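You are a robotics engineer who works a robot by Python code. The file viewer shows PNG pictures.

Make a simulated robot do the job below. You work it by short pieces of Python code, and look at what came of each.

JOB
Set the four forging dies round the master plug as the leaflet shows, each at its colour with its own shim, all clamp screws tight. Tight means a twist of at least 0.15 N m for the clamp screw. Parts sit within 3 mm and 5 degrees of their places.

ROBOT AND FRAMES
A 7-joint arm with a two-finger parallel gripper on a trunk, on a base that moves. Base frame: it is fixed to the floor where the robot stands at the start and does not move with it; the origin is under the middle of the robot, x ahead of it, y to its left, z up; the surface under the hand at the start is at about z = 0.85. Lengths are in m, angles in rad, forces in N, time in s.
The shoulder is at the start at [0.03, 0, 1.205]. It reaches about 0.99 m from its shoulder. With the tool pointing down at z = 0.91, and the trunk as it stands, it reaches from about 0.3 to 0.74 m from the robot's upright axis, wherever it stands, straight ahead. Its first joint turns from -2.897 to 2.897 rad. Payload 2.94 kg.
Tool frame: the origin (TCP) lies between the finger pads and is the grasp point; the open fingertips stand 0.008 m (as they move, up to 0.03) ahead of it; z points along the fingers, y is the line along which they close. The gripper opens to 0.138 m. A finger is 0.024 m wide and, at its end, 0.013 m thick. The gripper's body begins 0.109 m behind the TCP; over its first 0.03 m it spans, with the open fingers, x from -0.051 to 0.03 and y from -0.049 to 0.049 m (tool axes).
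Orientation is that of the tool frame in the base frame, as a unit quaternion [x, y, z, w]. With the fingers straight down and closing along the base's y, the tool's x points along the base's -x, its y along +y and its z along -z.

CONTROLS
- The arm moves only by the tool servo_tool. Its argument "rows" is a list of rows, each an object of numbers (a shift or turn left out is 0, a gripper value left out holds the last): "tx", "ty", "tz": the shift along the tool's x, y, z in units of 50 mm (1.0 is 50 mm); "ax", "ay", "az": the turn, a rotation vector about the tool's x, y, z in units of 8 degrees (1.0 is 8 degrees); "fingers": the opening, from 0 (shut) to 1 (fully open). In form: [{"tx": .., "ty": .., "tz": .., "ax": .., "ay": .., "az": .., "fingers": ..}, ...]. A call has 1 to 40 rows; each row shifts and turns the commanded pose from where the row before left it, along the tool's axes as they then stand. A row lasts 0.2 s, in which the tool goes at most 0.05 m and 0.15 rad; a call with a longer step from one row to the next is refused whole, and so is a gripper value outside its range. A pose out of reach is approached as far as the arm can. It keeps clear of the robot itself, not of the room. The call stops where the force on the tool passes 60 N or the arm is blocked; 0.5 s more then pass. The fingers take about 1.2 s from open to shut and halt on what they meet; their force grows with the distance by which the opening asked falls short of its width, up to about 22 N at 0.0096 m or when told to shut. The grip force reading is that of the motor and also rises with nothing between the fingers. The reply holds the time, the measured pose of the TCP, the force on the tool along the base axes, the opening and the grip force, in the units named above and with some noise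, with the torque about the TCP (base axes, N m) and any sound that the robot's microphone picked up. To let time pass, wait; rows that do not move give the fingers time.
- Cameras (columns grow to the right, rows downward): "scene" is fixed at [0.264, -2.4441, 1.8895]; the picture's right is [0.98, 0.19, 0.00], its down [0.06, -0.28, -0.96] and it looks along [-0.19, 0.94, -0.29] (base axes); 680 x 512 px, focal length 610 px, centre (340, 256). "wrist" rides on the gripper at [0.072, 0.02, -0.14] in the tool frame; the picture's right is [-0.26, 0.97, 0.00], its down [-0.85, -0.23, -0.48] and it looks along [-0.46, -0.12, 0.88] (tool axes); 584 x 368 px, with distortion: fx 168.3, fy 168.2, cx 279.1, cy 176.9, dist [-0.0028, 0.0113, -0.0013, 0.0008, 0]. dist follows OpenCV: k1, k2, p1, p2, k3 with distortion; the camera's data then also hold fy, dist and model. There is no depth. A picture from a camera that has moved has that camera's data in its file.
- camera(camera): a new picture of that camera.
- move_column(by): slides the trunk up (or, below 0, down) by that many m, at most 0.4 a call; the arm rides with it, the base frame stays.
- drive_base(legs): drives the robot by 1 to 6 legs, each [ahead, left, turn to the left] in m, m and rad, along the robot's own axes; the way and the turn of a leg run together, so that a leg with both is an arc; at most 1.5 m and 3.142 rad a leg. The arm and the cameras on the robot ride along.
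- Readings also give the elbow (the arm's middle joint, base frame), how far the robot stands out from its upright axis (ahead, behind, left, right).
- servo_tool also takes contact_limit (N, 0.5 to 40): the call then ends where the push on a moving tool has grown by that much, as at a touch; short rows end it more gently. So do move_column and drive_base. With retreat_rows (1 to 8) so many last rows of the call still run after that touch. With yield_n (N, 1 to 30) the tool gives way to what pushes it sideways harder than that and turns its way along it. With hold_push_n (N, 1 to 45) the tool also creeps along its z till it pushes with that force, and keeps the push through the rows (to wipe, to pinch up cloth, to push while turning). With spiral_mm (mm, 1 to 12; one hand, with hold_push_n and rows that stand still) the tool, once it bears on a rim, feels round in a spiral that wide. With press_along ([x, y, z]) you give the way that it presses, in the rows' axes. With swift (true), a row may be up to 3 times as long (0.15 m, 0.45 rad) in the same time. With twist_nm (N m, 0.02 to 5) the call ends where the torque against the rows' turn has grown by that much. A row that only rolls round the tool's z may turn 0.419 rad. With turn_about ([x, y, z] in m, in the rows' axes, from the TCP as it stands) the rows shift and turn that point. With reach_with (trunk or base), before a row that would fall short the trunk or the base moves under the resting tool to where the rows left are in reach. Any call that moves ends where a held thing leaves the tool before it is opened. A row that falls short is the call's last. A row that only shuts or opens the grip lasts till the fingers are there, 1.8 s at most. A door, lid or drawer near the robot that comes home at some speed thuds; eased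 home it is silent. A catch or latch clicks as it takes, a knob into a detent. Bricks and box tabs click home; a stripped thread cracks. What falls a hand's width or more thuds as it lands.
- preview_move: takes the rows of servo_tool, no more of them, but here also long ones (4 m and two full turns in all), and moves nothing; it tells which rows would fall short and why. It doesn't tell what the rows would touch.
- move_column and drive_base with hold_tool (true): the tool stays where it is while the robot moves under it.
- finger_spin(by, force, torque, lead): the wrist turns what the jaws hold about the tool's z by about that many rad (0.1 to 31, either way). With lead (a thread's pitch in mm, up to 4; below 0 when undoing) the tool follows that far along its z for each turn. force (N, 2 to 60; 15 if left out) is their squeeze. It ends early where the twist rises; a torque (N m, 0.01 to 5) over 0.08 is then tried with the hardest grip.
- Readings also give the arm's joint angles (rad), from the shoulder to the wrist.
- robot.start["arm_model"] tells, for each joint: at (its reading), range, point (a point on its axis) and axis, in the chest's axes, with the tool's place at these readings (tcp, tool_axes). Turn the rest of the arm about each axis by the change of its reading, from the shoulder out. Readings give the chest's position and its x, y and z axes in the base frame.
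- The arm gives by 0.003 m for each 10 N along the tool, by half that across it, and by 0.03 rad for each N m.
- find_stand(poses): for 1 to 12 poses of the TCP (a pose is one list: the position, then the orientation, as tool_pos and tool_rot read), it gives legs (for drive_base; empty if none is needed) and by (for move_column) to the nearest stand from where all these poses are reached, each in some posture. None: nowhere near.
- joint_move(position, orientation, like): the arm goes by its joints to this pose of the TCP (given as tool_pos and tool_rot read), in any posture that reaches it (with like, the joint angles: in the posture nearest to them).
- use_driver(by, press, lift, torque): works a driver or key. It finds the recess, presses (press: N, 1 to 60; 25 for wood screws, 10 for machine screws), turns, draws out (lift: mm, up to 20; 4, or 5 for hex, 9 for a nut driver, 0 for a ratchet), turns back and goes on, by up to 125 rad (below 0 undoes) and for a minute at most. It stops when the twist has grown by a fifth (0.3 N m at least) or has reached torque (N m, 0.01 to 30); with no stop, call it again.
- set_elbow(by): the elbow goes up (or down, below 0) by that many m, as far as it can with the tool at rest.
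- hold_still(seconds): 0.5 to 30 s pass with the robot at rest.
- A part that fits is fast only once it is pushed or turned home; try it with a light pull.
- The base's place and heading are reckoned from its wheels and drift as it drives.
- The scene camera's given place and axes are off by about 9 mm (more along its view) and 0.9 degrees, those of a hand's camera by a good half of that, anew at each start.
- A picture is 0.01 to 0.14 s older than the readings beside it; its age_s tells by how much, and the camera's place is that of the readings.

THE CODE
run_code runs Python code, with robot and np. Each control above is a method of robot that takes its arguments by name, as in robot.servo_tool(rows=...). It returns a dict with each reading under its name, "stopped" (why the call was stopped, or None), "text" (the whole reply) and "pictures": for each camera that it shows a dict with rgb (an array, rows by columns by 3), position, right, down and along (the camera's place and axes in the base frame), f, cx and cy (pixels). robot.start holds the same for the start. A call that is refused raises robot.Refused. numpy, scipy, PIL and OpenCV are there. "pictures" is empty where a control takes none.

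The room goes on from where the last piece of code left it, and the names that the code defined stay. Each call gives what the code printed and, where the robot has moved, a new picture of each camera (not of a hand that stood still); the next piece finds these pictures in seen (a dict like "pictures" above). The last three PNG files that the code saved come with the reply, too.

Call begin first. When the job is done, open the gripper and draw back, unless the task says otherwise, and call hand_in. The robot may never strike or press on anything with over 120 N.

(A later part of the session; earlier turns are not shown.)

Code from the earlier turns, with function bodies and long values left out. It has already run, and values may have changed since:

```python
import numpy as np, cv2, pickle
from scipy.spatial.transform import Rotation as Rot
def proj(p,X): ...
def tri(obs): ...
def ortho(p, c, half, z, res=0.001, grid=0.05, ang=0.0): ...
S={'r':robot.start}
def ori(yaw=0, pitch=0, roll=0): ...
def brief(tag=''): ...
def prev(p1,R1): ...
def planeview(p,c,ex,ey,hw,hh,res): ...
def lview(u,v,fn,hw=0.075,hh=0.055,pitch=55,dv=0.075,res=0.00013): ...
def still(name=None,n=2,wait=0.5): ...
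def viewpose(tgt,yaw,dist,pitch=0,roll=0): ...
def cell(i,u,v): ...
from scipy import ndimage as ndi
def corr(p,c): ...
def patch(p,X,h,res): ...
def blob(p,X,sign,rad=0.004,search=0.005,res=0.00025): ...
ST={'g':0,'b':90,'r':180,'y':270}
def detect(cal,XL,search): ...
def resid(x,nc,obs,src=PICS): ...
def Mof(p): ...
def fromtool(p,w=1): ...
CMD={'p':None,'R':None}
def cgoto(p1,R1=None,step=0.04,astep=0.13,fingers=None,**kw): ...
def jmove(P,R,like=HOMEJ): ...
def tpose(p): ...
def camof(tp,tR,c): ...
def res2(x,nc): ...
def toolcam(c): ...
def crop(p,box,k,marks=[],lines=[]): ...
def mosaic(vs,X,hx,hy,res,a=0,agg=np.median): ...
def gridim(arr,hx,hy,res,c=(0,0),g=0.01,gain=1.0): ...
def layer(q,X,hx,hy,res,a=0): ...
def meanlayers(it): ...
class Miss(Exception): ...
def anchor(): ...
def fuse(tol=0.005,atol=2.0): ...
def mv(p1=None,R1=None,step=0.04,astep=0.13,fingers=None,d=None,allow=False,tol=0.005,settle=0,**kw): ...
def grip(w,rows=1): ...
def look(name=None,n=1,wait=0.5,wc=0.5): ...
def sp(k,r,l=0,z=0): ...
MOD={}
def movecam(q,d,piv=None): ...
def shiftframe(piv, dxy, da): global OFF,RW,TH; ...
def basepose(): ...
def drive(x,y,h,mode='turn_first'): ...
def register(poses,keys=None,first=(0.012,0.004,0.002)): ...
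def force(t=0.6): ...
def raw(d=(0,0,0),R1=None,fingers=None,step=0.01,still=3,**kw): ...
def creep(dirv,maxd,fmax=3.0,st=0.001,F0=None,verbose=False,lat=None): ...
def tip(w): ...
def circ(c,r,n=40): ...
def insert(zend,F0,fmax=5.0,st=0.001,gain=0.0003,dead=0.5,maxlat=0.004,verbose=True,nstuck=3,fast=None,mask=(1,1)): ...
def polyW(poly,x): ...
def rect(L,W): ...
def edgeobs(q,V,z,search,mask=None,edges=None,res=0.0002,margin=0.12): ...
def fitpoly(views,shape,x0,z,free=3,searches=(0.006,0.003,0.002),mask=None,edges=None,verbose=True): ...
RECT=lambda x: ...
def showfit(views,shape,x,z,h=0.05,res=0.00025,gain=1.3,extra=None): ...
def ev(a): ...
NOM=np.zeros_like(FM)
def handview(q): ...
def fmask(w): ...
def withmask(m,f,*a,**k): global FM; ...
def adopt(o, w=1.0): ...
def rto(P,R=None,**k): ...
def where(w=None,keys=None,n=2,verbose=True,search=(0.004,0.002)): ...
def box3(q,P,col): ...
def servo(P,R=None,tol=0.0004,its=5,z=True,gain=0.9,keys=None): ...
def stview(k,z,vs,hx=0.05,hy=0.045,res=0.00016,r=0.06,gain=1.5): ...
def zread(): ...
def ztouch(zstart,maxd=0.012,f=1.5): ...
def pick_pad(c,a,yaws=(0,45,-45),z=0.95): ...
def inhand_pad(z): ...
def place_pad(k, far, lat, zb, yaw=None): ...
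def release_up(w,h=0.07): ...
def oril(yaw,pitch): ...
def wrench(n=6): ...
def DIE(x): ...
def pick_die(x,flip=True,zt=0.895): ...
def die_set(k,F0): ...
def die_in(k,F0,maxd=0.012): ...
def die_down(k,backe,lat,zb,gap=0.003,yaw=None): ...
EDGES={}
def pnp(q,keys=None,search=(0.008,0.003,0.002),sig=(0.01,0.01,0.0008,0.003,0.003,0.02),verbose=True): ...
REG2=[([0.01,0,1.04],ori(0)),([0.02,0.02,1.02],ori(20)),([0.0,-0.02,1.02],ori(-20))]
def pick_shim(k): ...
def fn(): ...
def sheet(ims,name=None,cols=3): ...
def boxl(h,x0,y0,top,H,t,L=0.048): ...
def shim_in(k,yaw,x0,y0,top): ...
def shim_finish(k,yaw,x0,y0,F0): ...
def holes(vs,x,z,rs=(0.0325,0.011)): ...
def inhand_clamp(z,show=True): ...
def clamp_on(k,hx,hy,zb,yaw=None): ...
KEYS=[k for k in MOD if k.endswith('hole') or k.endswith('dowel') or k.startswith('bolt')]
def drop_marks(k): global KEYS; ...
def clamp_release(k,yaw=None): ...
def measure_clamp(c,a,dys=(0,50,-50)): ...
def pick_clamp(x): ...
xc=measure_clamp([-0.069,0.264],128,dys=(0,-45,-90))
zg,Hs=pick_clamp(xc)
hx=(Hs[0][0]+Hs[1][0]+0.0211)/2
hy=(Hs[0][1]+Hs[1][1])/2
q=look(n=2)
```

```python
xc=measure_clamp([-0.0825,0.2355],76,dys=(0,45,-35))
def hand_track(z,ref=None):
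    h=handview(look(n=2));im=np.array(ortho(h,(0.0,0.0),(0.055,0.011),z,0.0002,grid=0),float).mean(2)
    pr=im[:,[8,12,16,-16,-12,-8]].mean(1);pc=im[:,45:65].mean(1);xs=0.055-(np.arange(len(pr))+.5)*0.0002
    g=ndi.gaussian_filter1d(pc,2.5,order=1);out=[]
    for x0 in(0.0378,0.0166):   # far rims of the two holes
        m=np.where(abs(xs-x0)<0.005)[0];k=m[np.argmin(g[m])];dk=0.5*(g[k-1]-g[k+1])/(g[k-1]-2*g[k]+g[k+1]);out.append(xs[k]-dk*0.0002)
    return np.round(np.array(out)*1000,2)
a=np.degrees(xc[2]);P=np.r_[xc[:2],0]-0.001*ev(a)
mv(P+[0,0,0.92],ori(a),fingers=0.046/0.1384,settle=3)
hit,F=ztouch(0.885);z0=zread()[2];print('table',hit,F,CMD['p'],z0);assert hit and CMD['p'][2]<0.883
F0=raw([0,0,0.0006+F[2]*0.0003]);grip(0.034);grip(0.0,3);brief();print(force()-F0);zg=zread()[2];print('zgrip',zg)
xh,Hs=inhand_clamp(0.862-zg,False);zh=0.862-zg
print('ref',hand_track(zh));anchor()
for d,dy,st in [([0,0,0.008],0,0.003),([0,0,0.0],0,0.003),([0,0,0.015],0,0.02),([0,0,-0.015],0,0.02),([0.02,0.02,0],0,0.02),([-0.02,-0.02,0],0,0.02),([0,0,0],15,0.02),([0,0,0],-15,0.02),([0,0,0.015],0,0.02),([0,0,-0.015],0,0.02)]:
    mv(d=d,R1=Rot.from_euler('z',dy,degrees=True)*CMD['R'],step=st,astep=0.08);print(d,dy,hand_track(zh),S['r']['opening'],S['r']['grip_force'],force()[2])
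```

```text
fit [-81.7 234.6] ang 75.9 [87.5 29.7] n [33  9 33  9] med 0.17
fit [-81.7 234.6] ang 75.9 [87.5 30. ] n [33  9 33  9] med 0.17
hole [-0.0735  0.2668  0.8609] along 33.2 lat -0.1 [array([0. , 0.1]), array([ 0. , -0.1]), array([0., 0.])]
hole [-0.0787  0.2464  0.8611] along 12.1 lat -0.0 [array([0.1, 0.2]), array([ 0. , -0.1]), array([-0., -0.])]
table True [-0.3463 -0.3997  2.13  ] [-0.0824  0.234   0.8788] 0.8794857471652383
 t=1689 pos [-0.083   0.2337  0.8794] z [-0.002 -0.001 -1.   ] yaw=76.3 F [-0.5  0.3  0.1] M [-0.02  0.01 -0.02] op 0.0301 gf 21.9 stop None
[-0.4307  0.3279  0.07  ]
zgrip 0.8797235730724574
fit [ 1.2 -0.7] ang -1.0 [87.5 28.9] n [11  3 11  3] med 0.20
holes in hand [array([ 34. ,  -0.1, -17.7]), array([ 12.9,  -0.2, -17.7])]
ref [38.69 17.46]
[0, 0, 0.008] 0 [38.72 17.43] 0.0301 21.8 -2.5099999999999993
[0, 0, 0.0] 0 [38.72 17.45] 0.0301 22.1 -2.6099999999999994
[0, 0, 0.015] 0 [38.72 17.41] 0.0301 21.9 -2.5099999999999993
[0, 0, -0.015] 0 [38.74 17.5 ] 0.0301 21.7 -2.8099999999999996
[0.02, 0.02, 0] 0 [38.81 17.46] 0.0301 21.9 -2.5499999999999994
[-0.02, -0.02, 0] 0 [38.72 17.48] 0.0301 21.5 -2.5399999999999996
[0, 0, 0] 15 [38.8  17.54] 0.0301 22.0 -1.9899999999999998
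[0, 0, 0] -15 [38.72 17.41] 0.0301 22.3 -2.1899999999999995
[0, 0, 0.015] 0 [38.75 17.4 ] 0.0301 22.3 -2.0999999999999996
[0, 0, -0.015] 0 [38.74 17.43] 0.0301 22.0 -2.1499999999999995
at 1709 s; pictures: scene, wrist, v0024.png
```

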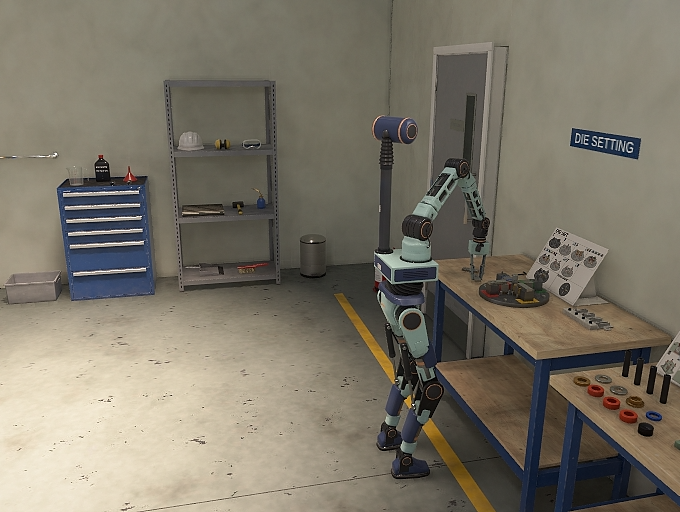

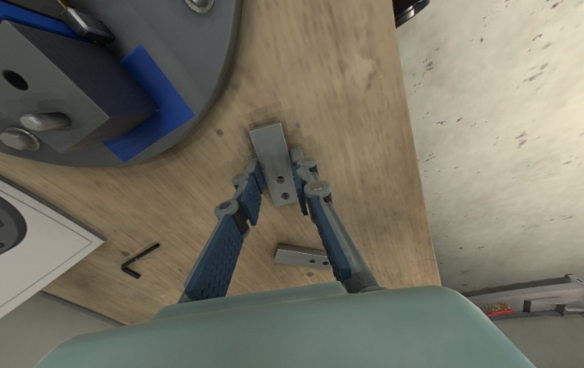

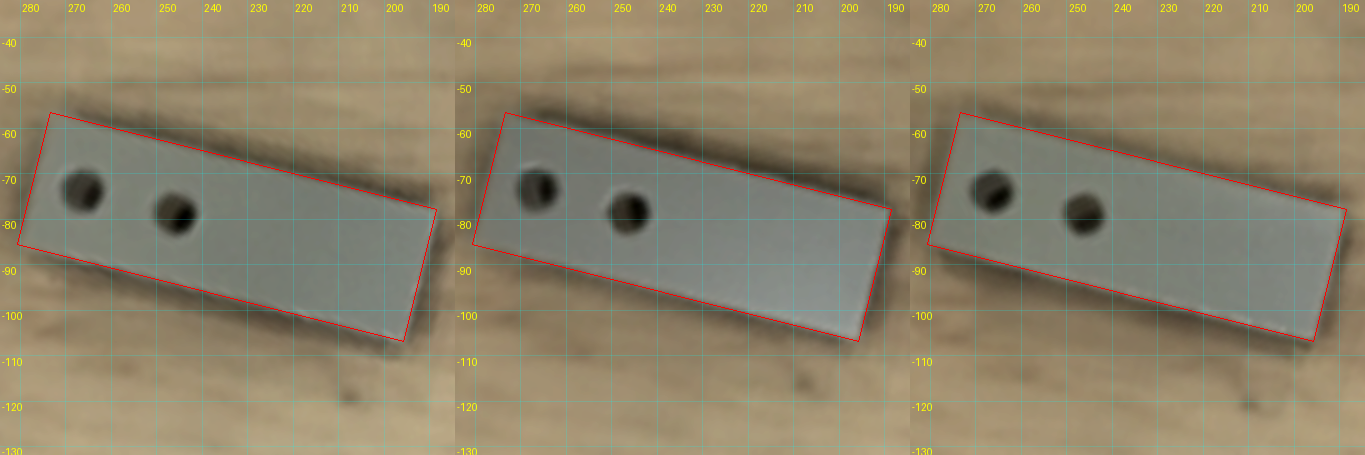

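```python
def clamp_on(k,hx,hy,zb,yaw,zh,ref):
    P=sp(k,0.1249-hx,-hy)
    mv(P+[0,0,0.941+zb],ori(yaw),step=0.008,astep=0.04,settle=2);t=hand_track(zh);print('track',t,ref)
    assert abs(t-ref).max()<0.8
    o=servo(P+[0,0,0.9375+zb],ori(yaw));F0=force(2.0)
    ims=stview(k,o['tool'][0][2]-zb+0.012,[o],hx=0.05,hy=0.03,r=0.09,res=0.00014)
    res=insert(CMD['p'][2]-0.024,F0,fmax=4,verbose=False,gain=0.00025,dead=0.8);print(res)
    o=where();print('bottom',o['tool'][0][2]-zb);ims+=stview(k,o['tool'][0][2]-zb+0.012,[o],hx=0.05,hy=0.03,r=0.09,res=0.00014);sheet(ims,cols=2)
    return res,o,F0
hx=(Hs[0][0]+Hs[1][0]+0.0211)/2;hy=(Hs[0][1]+Hs[1][1])/2;ref=hand_track(zh)
mv([CMD['p'][0],CMD['p'][1],0.93],step=0.006);print(hand_track(zh))
mv([CMD['p'][0],CMD['p'][1],0.972],step=0.006);print(hand_track(zh))
res,o,F0=clamp_on('b',hx,hy,zg-0.85,90,zh,ref)
```

```text
[38.69 17.35]
[38.72 17.45]
track [38.79 17.59] [38.75 17.43]
where: good 12 true [ -1.4  90.5 970.8] read [ -2.5  91.2 970. ] cmd [ -0.4  91.1 970.7] yaw 89.51 z [-0.0017  0.0018 -1.    ]
where: good 11 true [  0.2  90.3 968.1] read [  0.3  91.2 968.4] cmd [  0.7  91.4 967.5] yaw 90.34 z [-0.0013  0.0019 -1.    ]
where: good 12 true [  0.6  91.2 968.3] read [ -1.3  91.8 968.9] cmd [  0.5  92.  967.5] yaw 89.84 z [-0.0016  0.0023 -1.    ]
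where: good 13 true [ -0.3  91.4 966.5] read [ -1.   92.5 966.4] cmd [ -0.2  91.8 966.5] yaw 89.84 z [-0.0011  0.0025 -1.    ]
where: good 13 true [ -0.3  90.4 966.8] read [ -1.5  90.9 967. ] cmd [ -0.   91.3 966.5] yaw 89.84 z [-0.0004  0.0026 -1.    ]
('stuck', array([-0.1518, -0.0161,  4.58  ]))
where: good 13 true [ -1.1  90.  948.1] read [ -1.5  90.1 948.5] cmd [ -0.1  91.1 945.5] yaw 89.85 z [ 0.0007  0.0014 -1.    ]
bottom 0.9184076444076185
at 1752 s; pictures: scene, wrist, v0025.png
```

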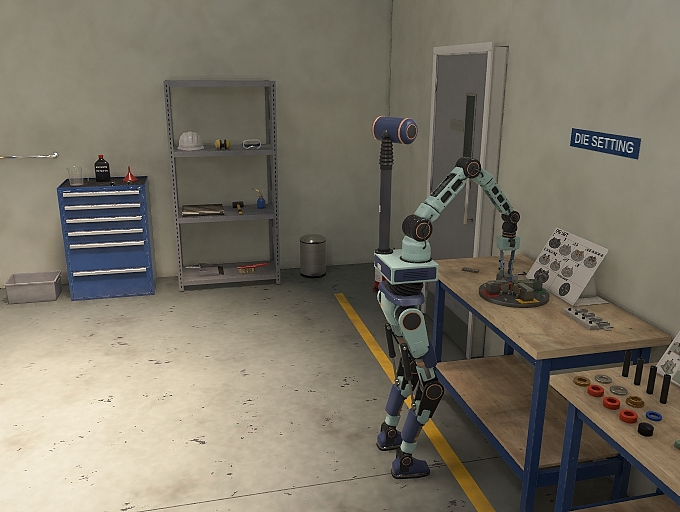

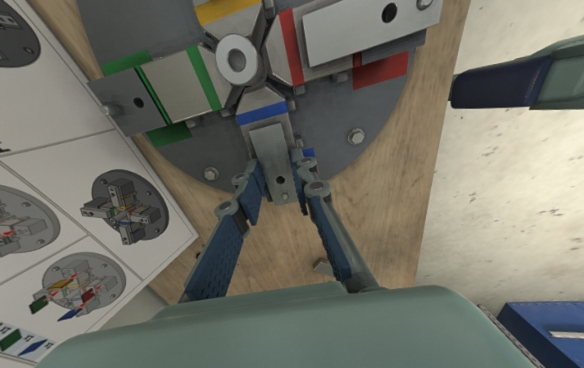

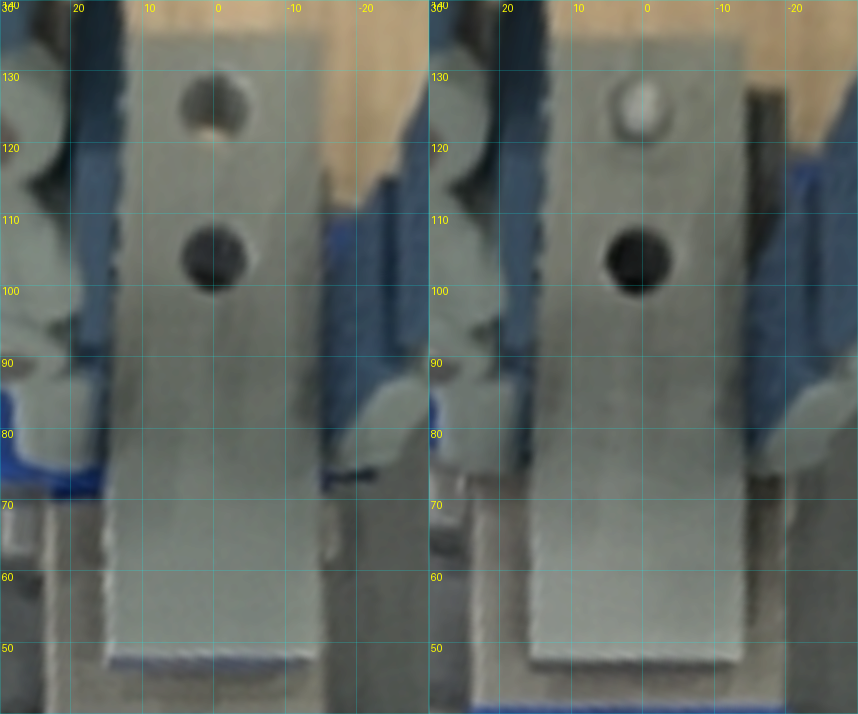

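```python
def clamp_center(k,F0,tol=0.00035):
    print(raw([0,0,0.0018])-F0)
    for i in range(5):
        o=where(n=3,verbose=False);b=withmask(NOM,blob,o,sp(k,0.1036,0,0.930),-1,0.0045,0.003,0.0002);e=sp(k,0.1035,0,0.930)-b;print('err',np.round(e*1000,2))
        if np.linalg.norm(e)<tol*1.3:break
        F=raw(e*0.9)-F0;print(F)
        if np.linalg.norm(F[:2])>3:break
    hit,F=creep([0,0,-1],0.004,3.0,st=0.0006,F0=F0);print(hit,F)
clamp_center('b',F0)
clamp_release('b',90)
```

```text
[ 0.4346 -0.0415  1.3   ]
err [0.73 0.09 0.  ]
[-0.1157 -0.7982 -0.23  ]
err [ 0.28 -0.79  0.  ]
[-0.1863 -0.3432  0.12  ]
err [0.33 0.03 0.  ]
True [0.089  0.0239 4.67  ]
where: good 16 true [ -0.4  99.4 989.4] read [ -1.4  99.3 988.8] cmd [ -0.1 100.1 989.8] yaw 89.88 z [-0.0004  0.0016 -1.    ]
where: good 21 true [ 68.8  83.  999.4] read [  68.8   83.  1000.3] cmd [  69.7   81.7 1000.1] yaw 0.19 z [ 0.0066 -0.0043 -1.    ]
screw hole [103.05  -0.25 930.  ]
screw hole [103.     0.14 930.  ]
at 1769 s; pictures: scene, wrist, v0026.png
```

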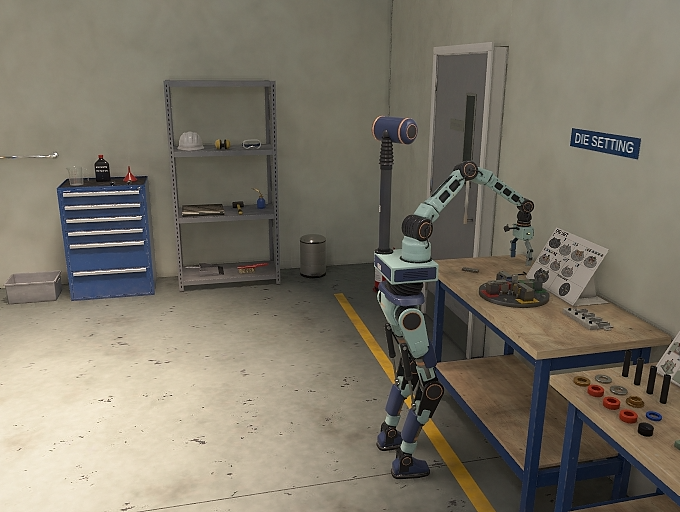

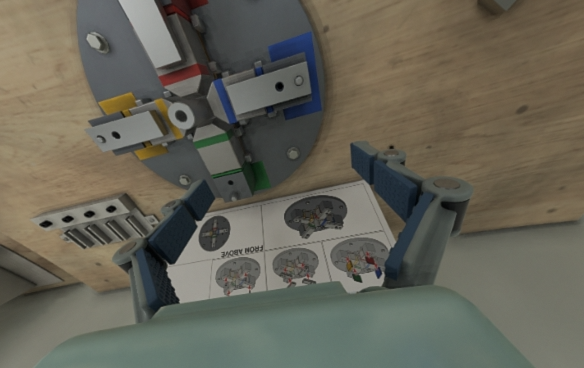

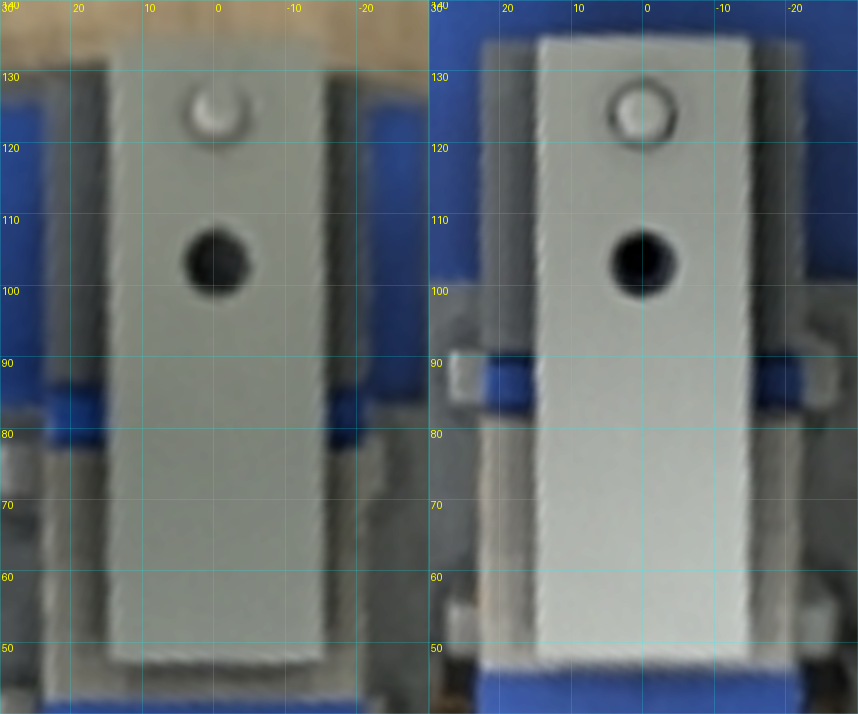

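```python
mv([0.0,0.25,1.02],ori(60));mv([-0.0436,0.388,0.98],ori(120))
xc=measure_clamp([-0.0436,0.388],138,dys=(0,-45,-90))
a=np.degrees(xc[2]);P=np.r_[xc[:2],0]-0.001*ev(a)
mv(P+[0,0,0.92],ori(a),fingers=0.046/0.1384,settle=3)
hit,F=ztouch(0.885);z0=zread()[2];print('table',hit,F,CMD['p'],z0);assert hit and CMD['p'][2]<0.883
F0=raw([0,0,0.0006+F[2]*0.0003]);grip(0.034);grip(0.0,3);brief();print(force()-F0);zg=zread()[2];print('zgrip',zg)
assert abs(S['r']['opening']-0.030)<0.002
zh=0.862-zg;xh,Hs=inhand_clamp(zh,False);ref=hand_track(zh);print(ref);anchor()
hx=(Hs[0][0]+Hs[1][0]+0.0211)/2;hy=(Hs[0][1]+Hs[1][1])/2
def carry(P,R=None):
    mv(P,R,step=0.007,astep=0.05);t=hand_track(zh);print(t);assert abs(t-ref).max()<0.8
carry(CMD['p']+[0,0,0.004]);carry(CMD['p']+[0,0,0.016]);carry([0.02,0.33,0.90],ori(60));carry([0.05,0.26,0.905],ori(0))
carry([0.06,0.25,0.972]);carry([0.09,0.1,0.972])
drop_marks('g')
res,o,F0=clamp_on('g',hx,hy,zg-0.85,0,zh,ref)
```

```text
fit [-42.1 388.8] ang 138.0 [87.5 29.7] n [33  9 33  9] med 0.28
fit [-42.1 388.7] ang 138.0 [87.5 30.1] n [33  9 33  9] med 0.19
hole [-0.0668  0.4112  0.861 ] along 33.3 lat -0.2 [array([ 0.1, -0.4]), array([0.2, 0.4]), array([-0.,  0.])]
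hole [-0.0511  0.397   0.8613] along 12.2 lat -0.1 [array([ 0.1, -0.4]), array([0.2, 0.3]), array([-0.,  0.])]
table True [-0.0129 -0.282   4.67  ] [-0.0415  0.388   0.8772] 0.8796665309412492
 t=1797 pos [-0.0424  0.3878  0.8804] z [ 0.001  0.002 -1.   ] yaw=138.0 F [-1.2  0.5  0.3] M [ 0.03  0.01 -0.01] op 0.03 gf 21.8 stop None
[-0.4644 -0.5539 -0.94  ]
zgrip 0.879858185103264
fit [ 0.6 -0.4] ang -0.4 [87.4 29.6] n [11  3 11  3] med 0.11
holes in hand [array([ 33.5,  -0.2, -17.9]), array([ 12.6,  -0.2, -17.9])]
[38.24 17.45]
[38.24 17.48]
[38.23 17.5 ]
[37.96 17.23]
[38.02 17.04]
[37.89 16.86]
[38.   16.98]
track [37.98 16.96] [38.24 17.45]
where: good 9 true [ 91.8   1.5 971.4] read [ 92.3   1.7 971.4] cmd [ 91.3   0.4 970.9] yaw -0.33 z [-0.0014 -0.0017 -1.    ]
where: good 9 true [ 90.7  -0.6 967.7] read [ 91.   -1.4 967.4] cmd [ 90.9  -0.8 967.3] yaw 0.16 z [-0.0014 -0.0013 -1.    ]
where: good 8 true [ 91.1   0.  967. ] read [ 91.4   0.4 966.5] cmd [ 91.3  -0.1 967.3] yaw 0.17 z [-0.0014 -0.0003 -1.    ]
('stuck', array([0.2491, 0.0804, 4.59  ]))
where: good 8 true [ 91.6   0.9 947.7] read [ 92.2   1.4 947.3] cmd [ 91.3  -0.1 946.3] yaw 0.19 z [-0.0023 -0.0021 -1.    ]
bottom 0.9178190216723019
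at 1854 s; pictures: scene, wrist, v0027.png, v0028.png
```

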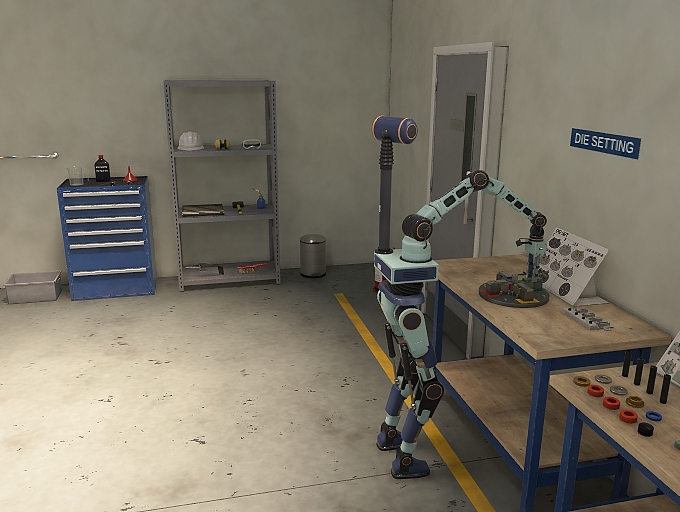

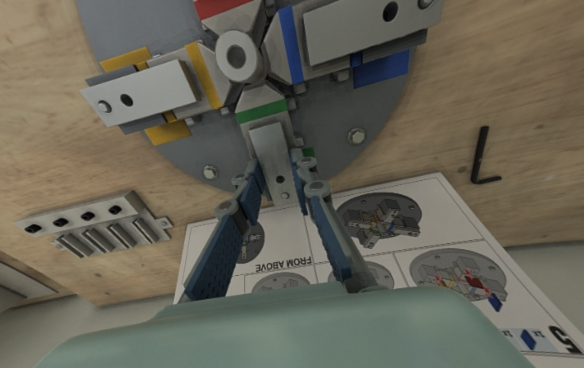

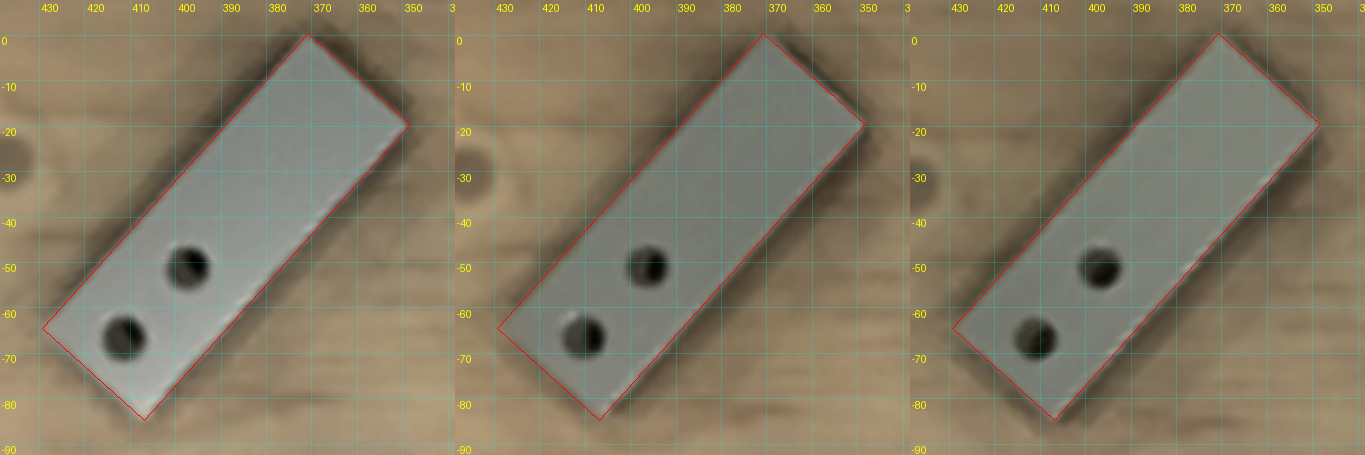

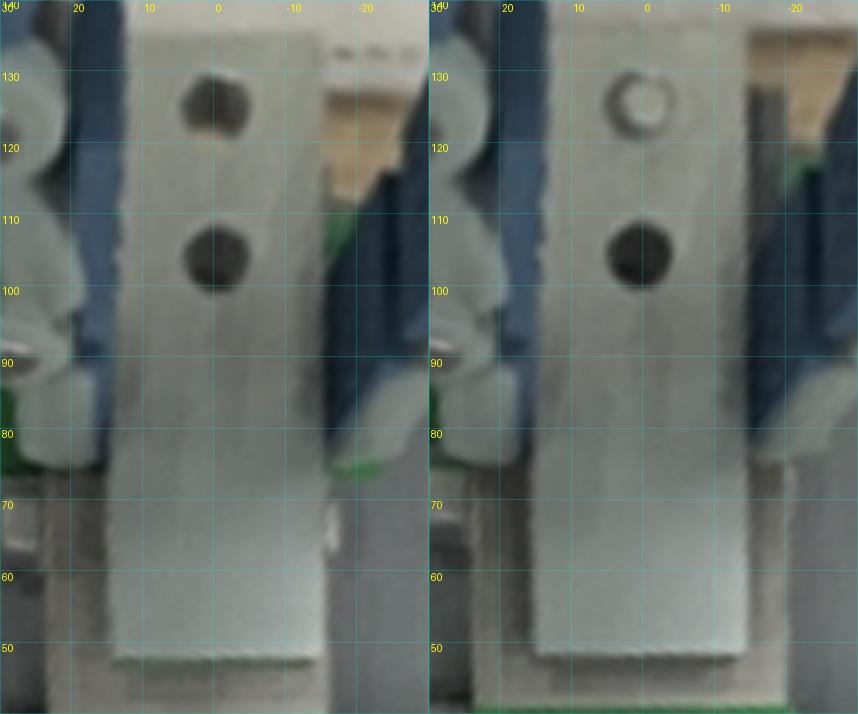

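```python
def clamp_center(k,F0,tol=0.00035):
    print(raw([0,0,0.0018])-F0)
    for i in range(5):
        o=where(n=3,verbose=False);b=withmask(NOM,blob,o,sp(k,0.1036,0,0.930),-1,0.0045,0.003,0.0002);e=sp(k,0.1038,0,0.930)-b;print('err',np.round(e*1000,2))
        if np.linalg.norm(e)<tol*1.3:break
        F=raw(e*0.9)-F0;print(F)
        if np.linalg.norm(F[:2])>3:break
    hit,F=creep([0,0,-1],0.004,3.0,st=0.0006,F0=F0);print(hit,F)
clamp_center('g',F0)
clamp_release('g',0)
# the clamp holes become marks
HOLE={}
mv([0.02,0.0,1.04],ori(20));mv([-0.02,0.1,1.06],ori(0))
drive(-0.517,-0.2,0)
register(REG2,keys=KEYS,first=(0.012,0.004,0.002))
mv([0.05,-0.25,1.02],ori(0));CV=[]
for P,y in [([0.125,-0.30,0.95],0),([0.14,-0.40,0.95],0),([0.125,-0.33,0.95],70),([0.125,-0.36,0.95],-70),([0.07,-0.35,0.93],0)]:
    mv(P,ori(y));CV.append(look(n=2))
sheet([gridim(layer(q,np.array([0.125,-0.35,0.886]),0.025,0.105,0.00014)[...,:3],0.025,0.105,0.00014,(0.125,-0.35),gain=1.6) for q in CV],cols=1)
```

```text
[0.4628 0.1334 0.1   ]
err [-0.27 -0.54  0.  ]
[ 0.3099 -0.0706 -0.36  ]
err [-0.34  0.53  0.  ]
[ 0.2922 -0.0843 -0.04  ]
err [-0.1  -0.05  0.  ]
True [0.677 0.164 4.87 ]
where: good 12 true [ 99.3   0.4 988.6] read [ 99.3   0.2 988.4] cmd [ 99.7   0.1 989.5] yaw 0.12 z [-0.0026 -0.0003 -1.    ]
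where: good 12 true [125.6  70.5 998.9] read [126.3  71.1 999.3] cmd [125.9  70.  999.9] yaw 89.94 z [ 0.0019 -0.0023 -1.    ]
screw hole [103.     0.02 930.  ]
screw hole [102.71  -0.02 930.  ]
base [-0.5158 -0.2055  0.01  ] None [0.561, 0.283, 0.286, 0.283]
pnp n=4/94 good=22 med=0.20/0.21 d mm [ 2.   2.8 -0.6] deg [ 0.13  0.01 -0.18]
pnp n=3/83 good=21 med=0.17/0.14 d mm [-0.8 -0.4 -0.1] deg [-0.02  0.08 -0.06]
pnp n=2/88 good=20 med=0.12/0.15 d mm [0.4 0.1 0.1] deg [-0.03  0.09  0.05]
base [-0.5149 -0.2003  0.0065]
at 1899 s; pictures: scene, wrist, v0029.png, v0030.png
```

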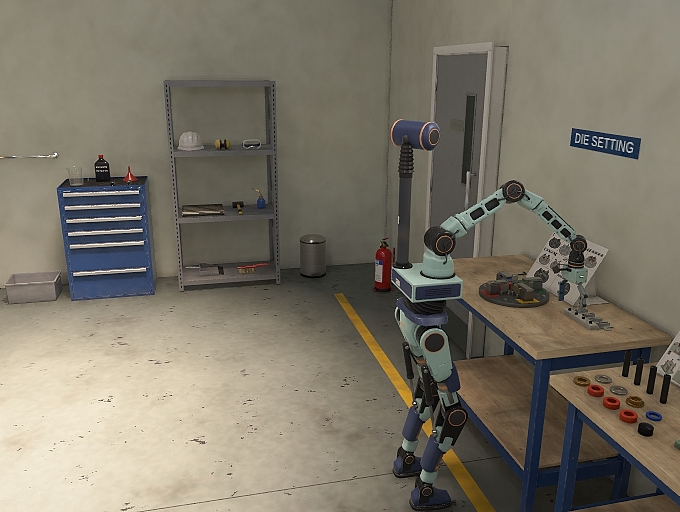

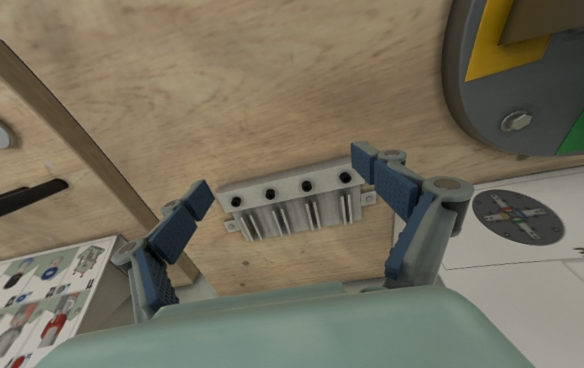

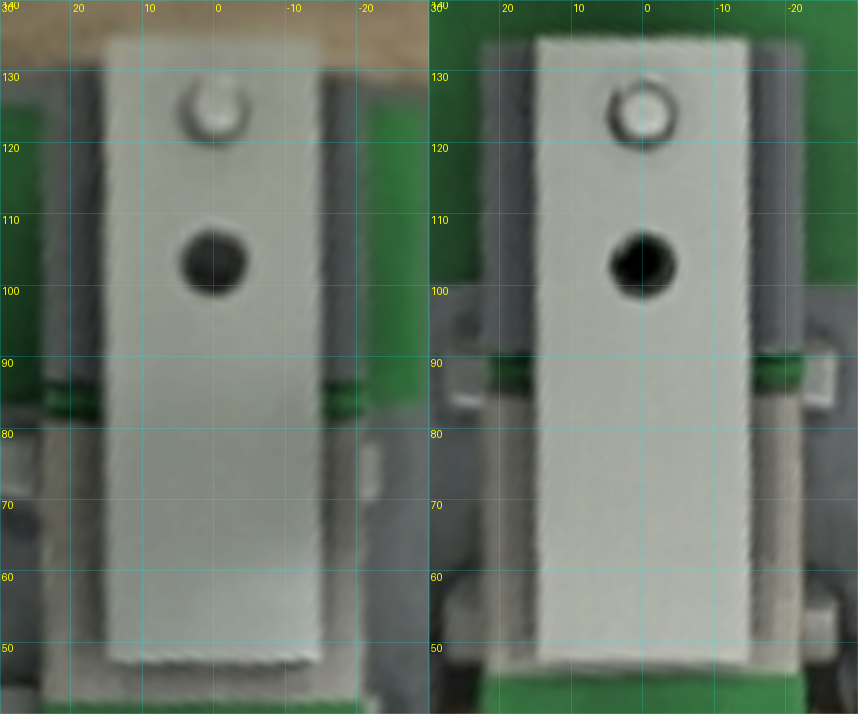

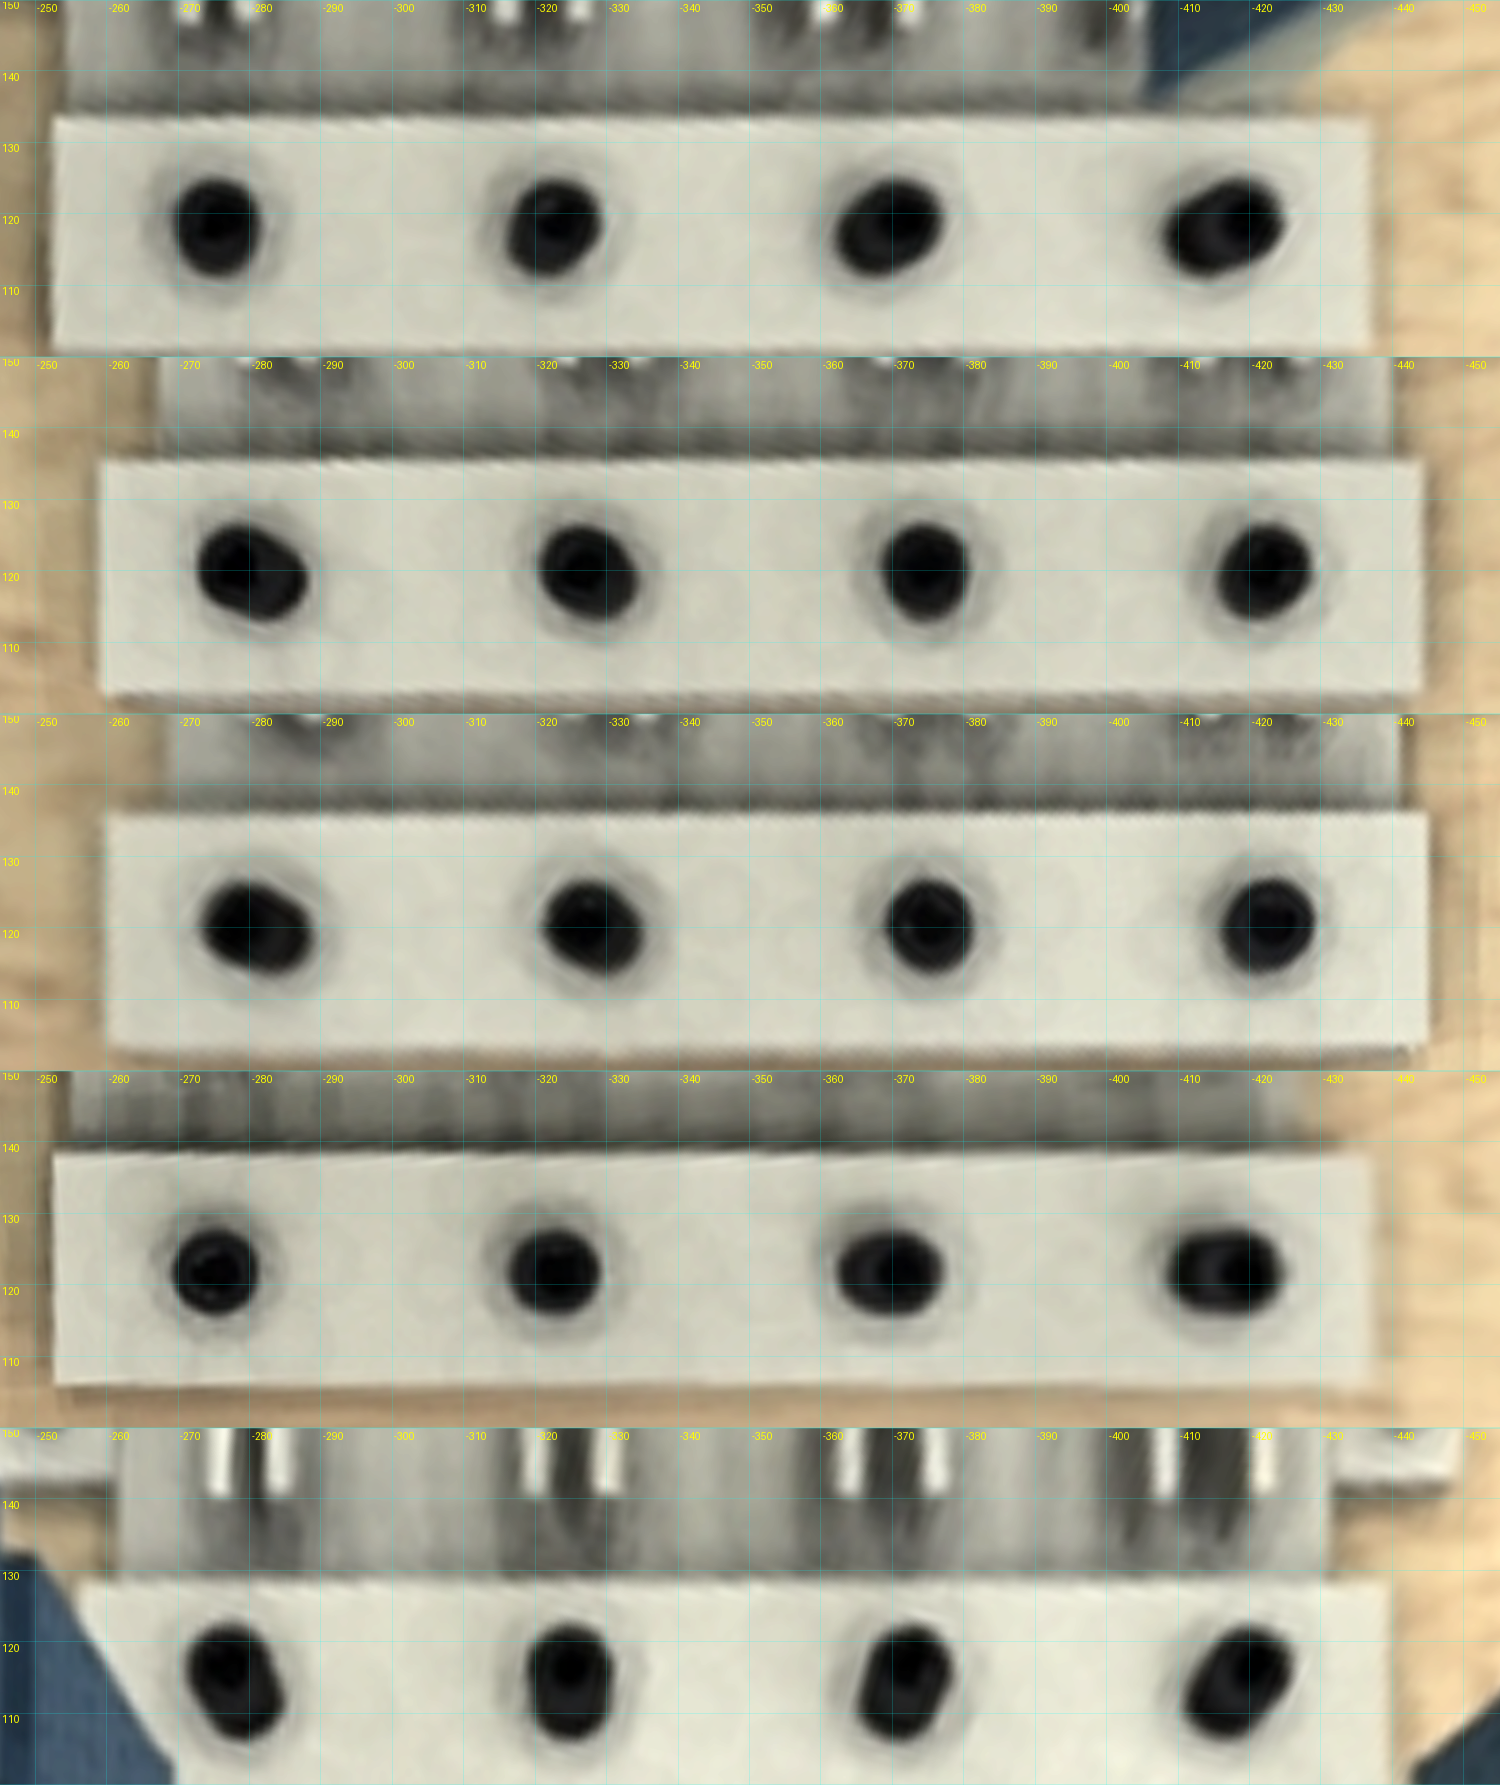

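```python
for z in(0.870,0.872,0.874,0.876,0.878):
    xk=fitpoly(CV,RECT,[0.1215,-0.35,0,0.034,0.195],z,5,searches=(0.005,0.002))
SCR=[]
for y in(-0.276,-0.325,-0.374,-0.423):
    X=np.array([0.121,y,0.877])
    for it in range(3):
        o=[]
        for q in CV:
            b=blob(q,X,-1,0.007,0.005,0.0003)
            if b is not None:o.append((q,*proj(q,b)))
        X,e=tri(o)
    print(X,e);SCR.append(X)
```

```text
fit [ 122.5 -349.5] ang 0.1 [ 35.2 199.9] n [ 16 125  18 122] med 0.24
fit [ 122.2 -349.4] ang 0.1 [ 35.  197.6] n [ 16 125  18 122] med 0.41
fit [ 122.  -349.1] ang 0.1 [ 34.7 194.9] n [ 16 120  18 117] med 0.40
fit [ 121.7 -350.3] ang 0.1 [ 34.4 194.5] n [ 12 106  18 116] med 0.42
fit [ 121.2 -349.2] ang 0.1 [ 34.1 195.6] n [ 16 102  18 107] med 0.31
[ 0.1221 -0.2749  0.8748] [array([0.4, 0.3]), array([-0.1, -0.4]), array([0., 0.]), array([-0. ,  0.4])]
[ 0.1221 -0.3246  0.8745] [array([0.3, 0.2]), array([-0.3, -0.4]), array([ 0.2, -0.1]), array([0.1, 0.1]), array([0. , 0.3])]
[ 0.1222 -0.3744  0.8743] [array([0.3, 0.2]), array([-0.3, -0.5]), array([ 0.3, -0.3]), array([0.2, 0.1]), array([0.1, 0.3])]
[ 0.1223 -0.4245  0.8737] [array([0.3, 0.3]), array([-0.1, -0.4]), array([ 0.3, -0.4]), array([0.2, 0.2]), array([0.1, 0.2])]
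at 1899 s; pictures: none, as the robot has not moved
```

```python
mv([0.06,-0.2,1.02],ori(0));AV=[]
for P,y in [([0.02,0.0,1.02],0),([0.0,0.03,1.02],90),([-0.03,0.0,1.02],170),([0.0,0.0,1.03],80),([0.0,-0.03,1.02],-80),([0.05,0.05,1.02],10),([0.05,-0.06,1.02],0)]:
    mv(P,ori(y));AV.append(where(n=3))
CL={}
for k in ST:
    c=sp(k,0.091);CL[k]=fitpoly(AV,RECT,[c[0],c[1],np.radians(ST[k]),0.0875,0.030],0.930,5,searches=(0.003,0.002))
    X=sp(k,0.1033,0,0.930);o=[]
    for q in AV:
        b=blob(q,X,-1,0.0045,0.003,0.0003)
        if b is not None:o.append((q,*proj(q,b)))
    X,e=tri(o);HOLE[k]=X;print(k,Rot.from_euler('z',-ST[k],degrees=True).apply(X)*1000,np.abs(e).max())
mv(sp('y',0.08,0,1.0),ori(0),fingers=0,settle=4);mv(sp('y',0.075,0,0.965),step=0.012)
hit,F=creep([0,0,-1],0.012,1.5,st=0.0006);z1=CMD['p'][2]+F[2]*0.0003-tip(0);print('clamp top',hit,z1,zread()[2]-tip(0))
raw([0,0,0.01]);raw(sp('y',0.05));raw([0,0,-0.003])
hit,F=creep([0,0,-1],0.012,1.5,st=0.0006);z2=CMD['p'][2]+F[2]*0.0003-tip(0);print('dowel top',hit,z2,zread()[2]-tip(0))
anchor();mv(d=[0,0,0.04],step=0.015)
```

```text
where: good 21 true [  21.3   -0.7 1017.7] read [  20.7    0.4 1017.3] cmd [  20.1    0.1 1019.6] yaw -0.09 z [-0.0006  0.0009 -1.    ]
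where: good 18 true [   0.8   29.  1019.6] read [   0.1   29.1 1019.7] cmd [   0.1   30.  1020. ] yaw 90.01 z [ 0.0012 -0.     -1.    ]
where: good 18 true [ -29.1   -1.7 1019.1] read [ -28.8   -1.2 1018.5] cmd [ -29.8   -0.1 1019.8] yaw 170.08 z [ 0.003  -0.0019 -1.    ]
where: good 20 true [   0.7   -1.1 1029.2] read [   0.2   -1.  1029.2] cmd [   0.1   -0.1 1029.9] yaw 79.99 z [ 0.0007  0.0026 -1.    ]
where: good 23 true [   1.4  -31.  1020.1] read [   1.4  -30.3 1020. ] cmd [   0.2  -30.1 1020. ] yaw -79.97 z [ 0.0031  0.0042 -1.    ]
where: good 16 true [  50.1   49.  1020. ] read [  50.    49.  1019.7] cmd [  49.9   49.9 1020. ] yaw 10.13 z [ 0.0025 -0.0034 -1.    ]
where: good 13 true [  50.9  -59.2 1020.6] read [  51.   -58.7 1020.3] cmd [  50.1  -59.9 1020.2] yaw 0.15 z [ 0.0007  0.     -1.    ]
fit [91.2  0.1] ang 0.1 [87.5 30.1] n [77 21 76 14] med 0.13
g [103.1171   0.1602 930.0585] 0.3
fit [ 0.1 91.3] ang 89.8 [87.5 30.2] n [75 21 75 18] med 0.12
b [103.3177  -0.0462 929.914 ] 0.3
fit [-91.2  -0.3] ang 180.0 [86.8 29.8] n [60 21 56 12] med 0.09
r [103.4563   0.3503 929.9076] 0.2
fit [ -0.2 -91.1] ang 269.7 [87.  29.8] n [76 21 75 18] med 0.11
y [103.1504  -0.3204 930.1579] 0.3
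clamp top True 0.929456250428916 0.9289382639164399
dowel top True 0.9310472504289156 0.9310343154170424
at 1958 s; pictures: scene, wrist
```

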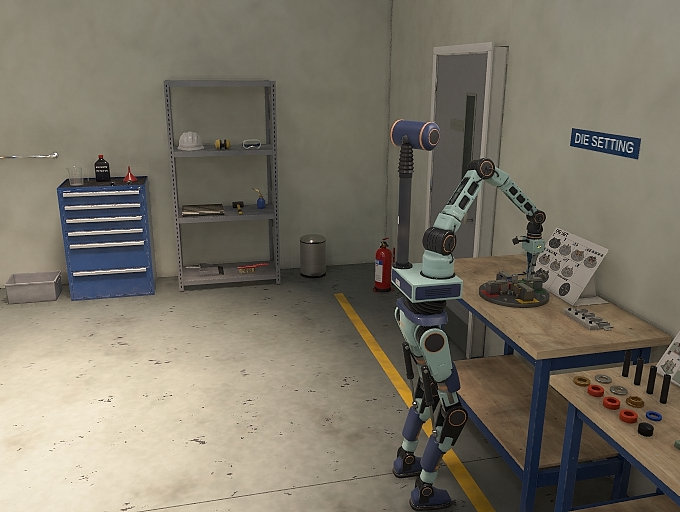

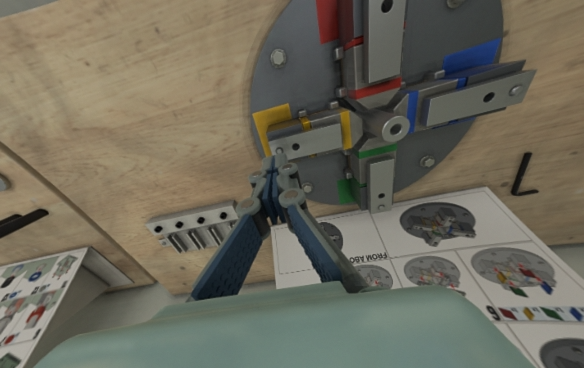

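```python
for k in ST:
    V,z,ed=EDGES[k+'block'];EDGES[k+'block']=(V,z,[0,2])
    EDGES[k+'clamp']=(polyW(RECT(CL[k]),CL[k]),0.930,[0,1,2]);MOD[k+'ch']=(HOLE[k],-1,0.0045)
EKEYS=list(EDGES);KEYS=[k for k in MOD if k.startswith('bolt') or k.endswith('ch')]
def pick_screw(i):
    c=SCR[i]
    mv([c[0],c[1],0.945],ori(0),fingers=0.028/0.1384,settle=3);mv([c[0],c[1],0.915],step=0.01,settle=2)
    # centre on the head as seen from here
    for it in range(3):
        q=look(n=2,wc=0);tp=q['tool'][0];b=withmask(NOM,blob,q,np.r_[c[:2],0.8742],-1,0.007,0.004,0.0003);e=(b-tp)*[1,1,0]+[0,0.0003,0];print('head off',np.round(e*1000,1))
        if np.linalg.norm(e)<0.0007:break
        raw(e*0.9)
    raw([0,0,0.904-tp[2]],step=0.004);hit,F=creep([0,0,-1],0.008,1.2,st=0.0007);print('rack',hit,F,zread());assert hit and zread()[2]<0.9015
    F0=raw([0,0,0.0002+F[2]*0.0003]);q0=look(n=2);grip(0.017);grip(0.0,3);brief();F=force()-F0;zg=zread()[2];print(F,zg)
    assert abs(S['r']['opening']-0.013)<0.002
    if abs(F[1])>1.0:print(raw([0,np.clip(F[1]*0.0003,-0.001,0.001),0])-F0)
    q1=look(n=2)
    for j in range(5):
        F=raw([0,0,0.005],step=0.0025)-F0;print('  lift',F);assert F[2]>-5
        if np.linalg.norm(F[:2])>1.2:raw(np.r_[np.clip(F[:2]*0.0003,-0.0008,0.0008),0])
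    anchor();mv(d=[0,0,0.012],step=0.005,settle=2);q2=look(n=3);brief()
    sheet([crop(q,(250,125,305,185),10) for q in(q0,q1,q2)])
    return zg,handview(q2)
mv([0.06,-0.2,1.0],ori(0));mv([0.122,-0.275,0.97])
zg,h=pick_screw(0)
```

```text
head off [0.5 0.2 0. ]
rack True [0.1189 0.1314 1.65  ] [ 0.1205 -0.2747  0.8998]
 t=1973 pos [ 0.121  -0.2753  0.9006] z [ 0.001  0.004 -1.   ] yaw=0.2 F [ 0.5 -0.9  2.3] M [-0.02  0.01  0.02] op 0.0116 gf 21.9 stop None
[0.2902 0.3485 1.35  ] 0.8999801052215317
  lift [-0.246   0.3185 -1.25  ]
  lift [-0.5605  0.1039 -0.98  ]
  lift [-0.1314  0.1189 -1.2   ]
  lift [-0.1684  0.2033 -1.21  ]
  lift [-0.5448  0.2517 -1.12  ]
 t=1982 pos [ 0.1224 -0.2747  0.9359] z [-0.001  0.004 -1.   ] yaw=0.2 F [0.8 0.6 0. ] M [-0.02 -0.   -0.01] op 0.0116 gf 22.0 stop None
at 1982 s; pictures: scene, wrist, v0031.png
```

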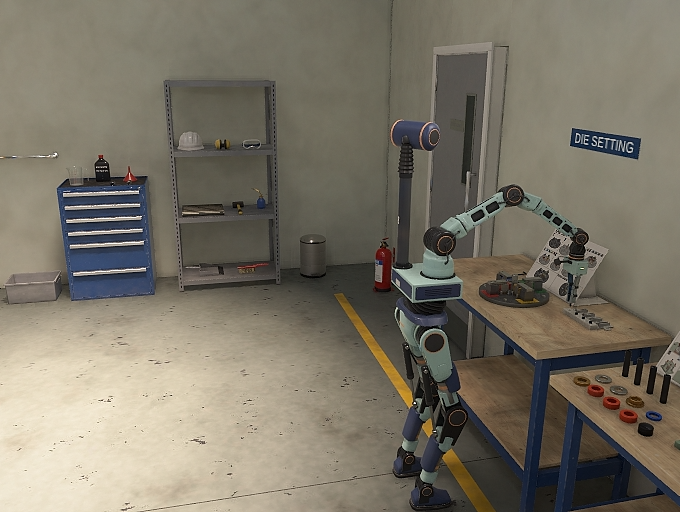

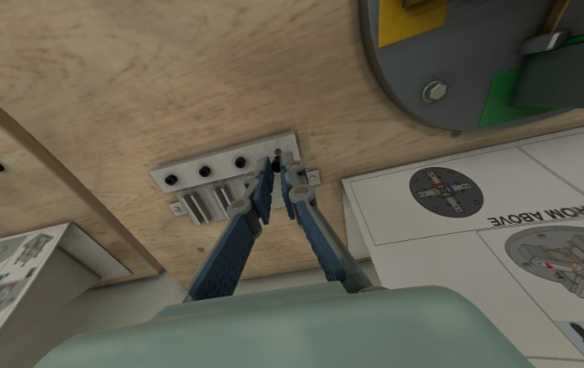

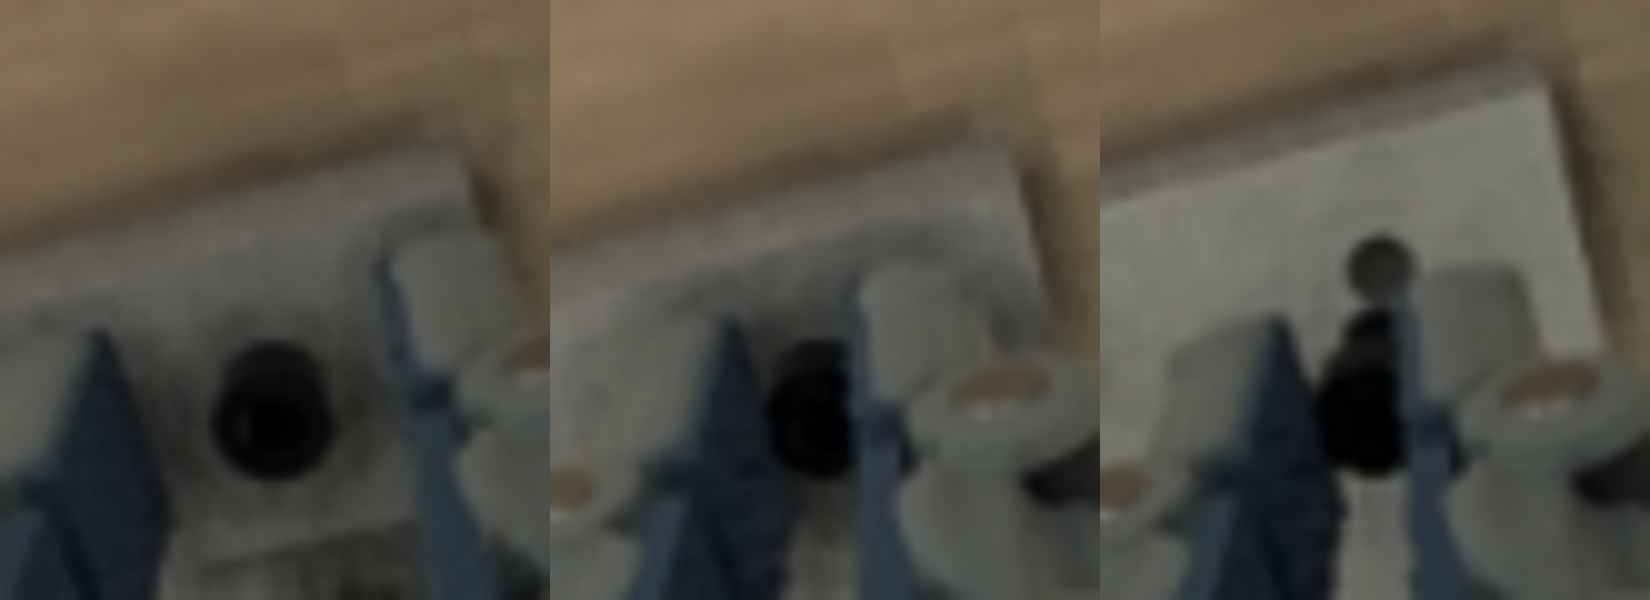

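```python
def screwlines(h,x0,y0,zu,L,rh=0.0063):
    return [(proj(h,circ([x0,y0,zu+0.008],rh)),'red'),(proj(h,circ([x0,y0,zu],rh)),'yellow'),(proj(h,circ([x0,y0,zu-L],0.0036)),'cyan')]
def bright(q,g=2.0):
    o=dict(q);o['rgb']=np.clip(255*(q['rgb']/255.)**0.6*1.2,0,255).astype(np.uint8);return o
zu=0.870-zg
def screw_profile(h,zu):
    # dark run along the screw's axis plane: returns near and far silhouette points as rays
    zs=np.linspace(zu-0.035,zu+0.03,651);P=np.stack([0*zs,0*zs-0.0012,zs],1);uv=proj(h,P).astype(np.float32)
    g=cv2.remap(h['rgb'].astype(np.float32).mean(2),uv[None,:,0],uv[None,:,1],cv2.INTER_CUBIC)[0];return zs,g
sheet([crop(bright(h),(262,145,292,180),24,lines=screwlines(h,x0,-0.0004,zu,L)) for x0,L in((0,0.018),(0.001,0.018))],cols=2)
```

```text
at 1982 s; pictures: v0032.png
```

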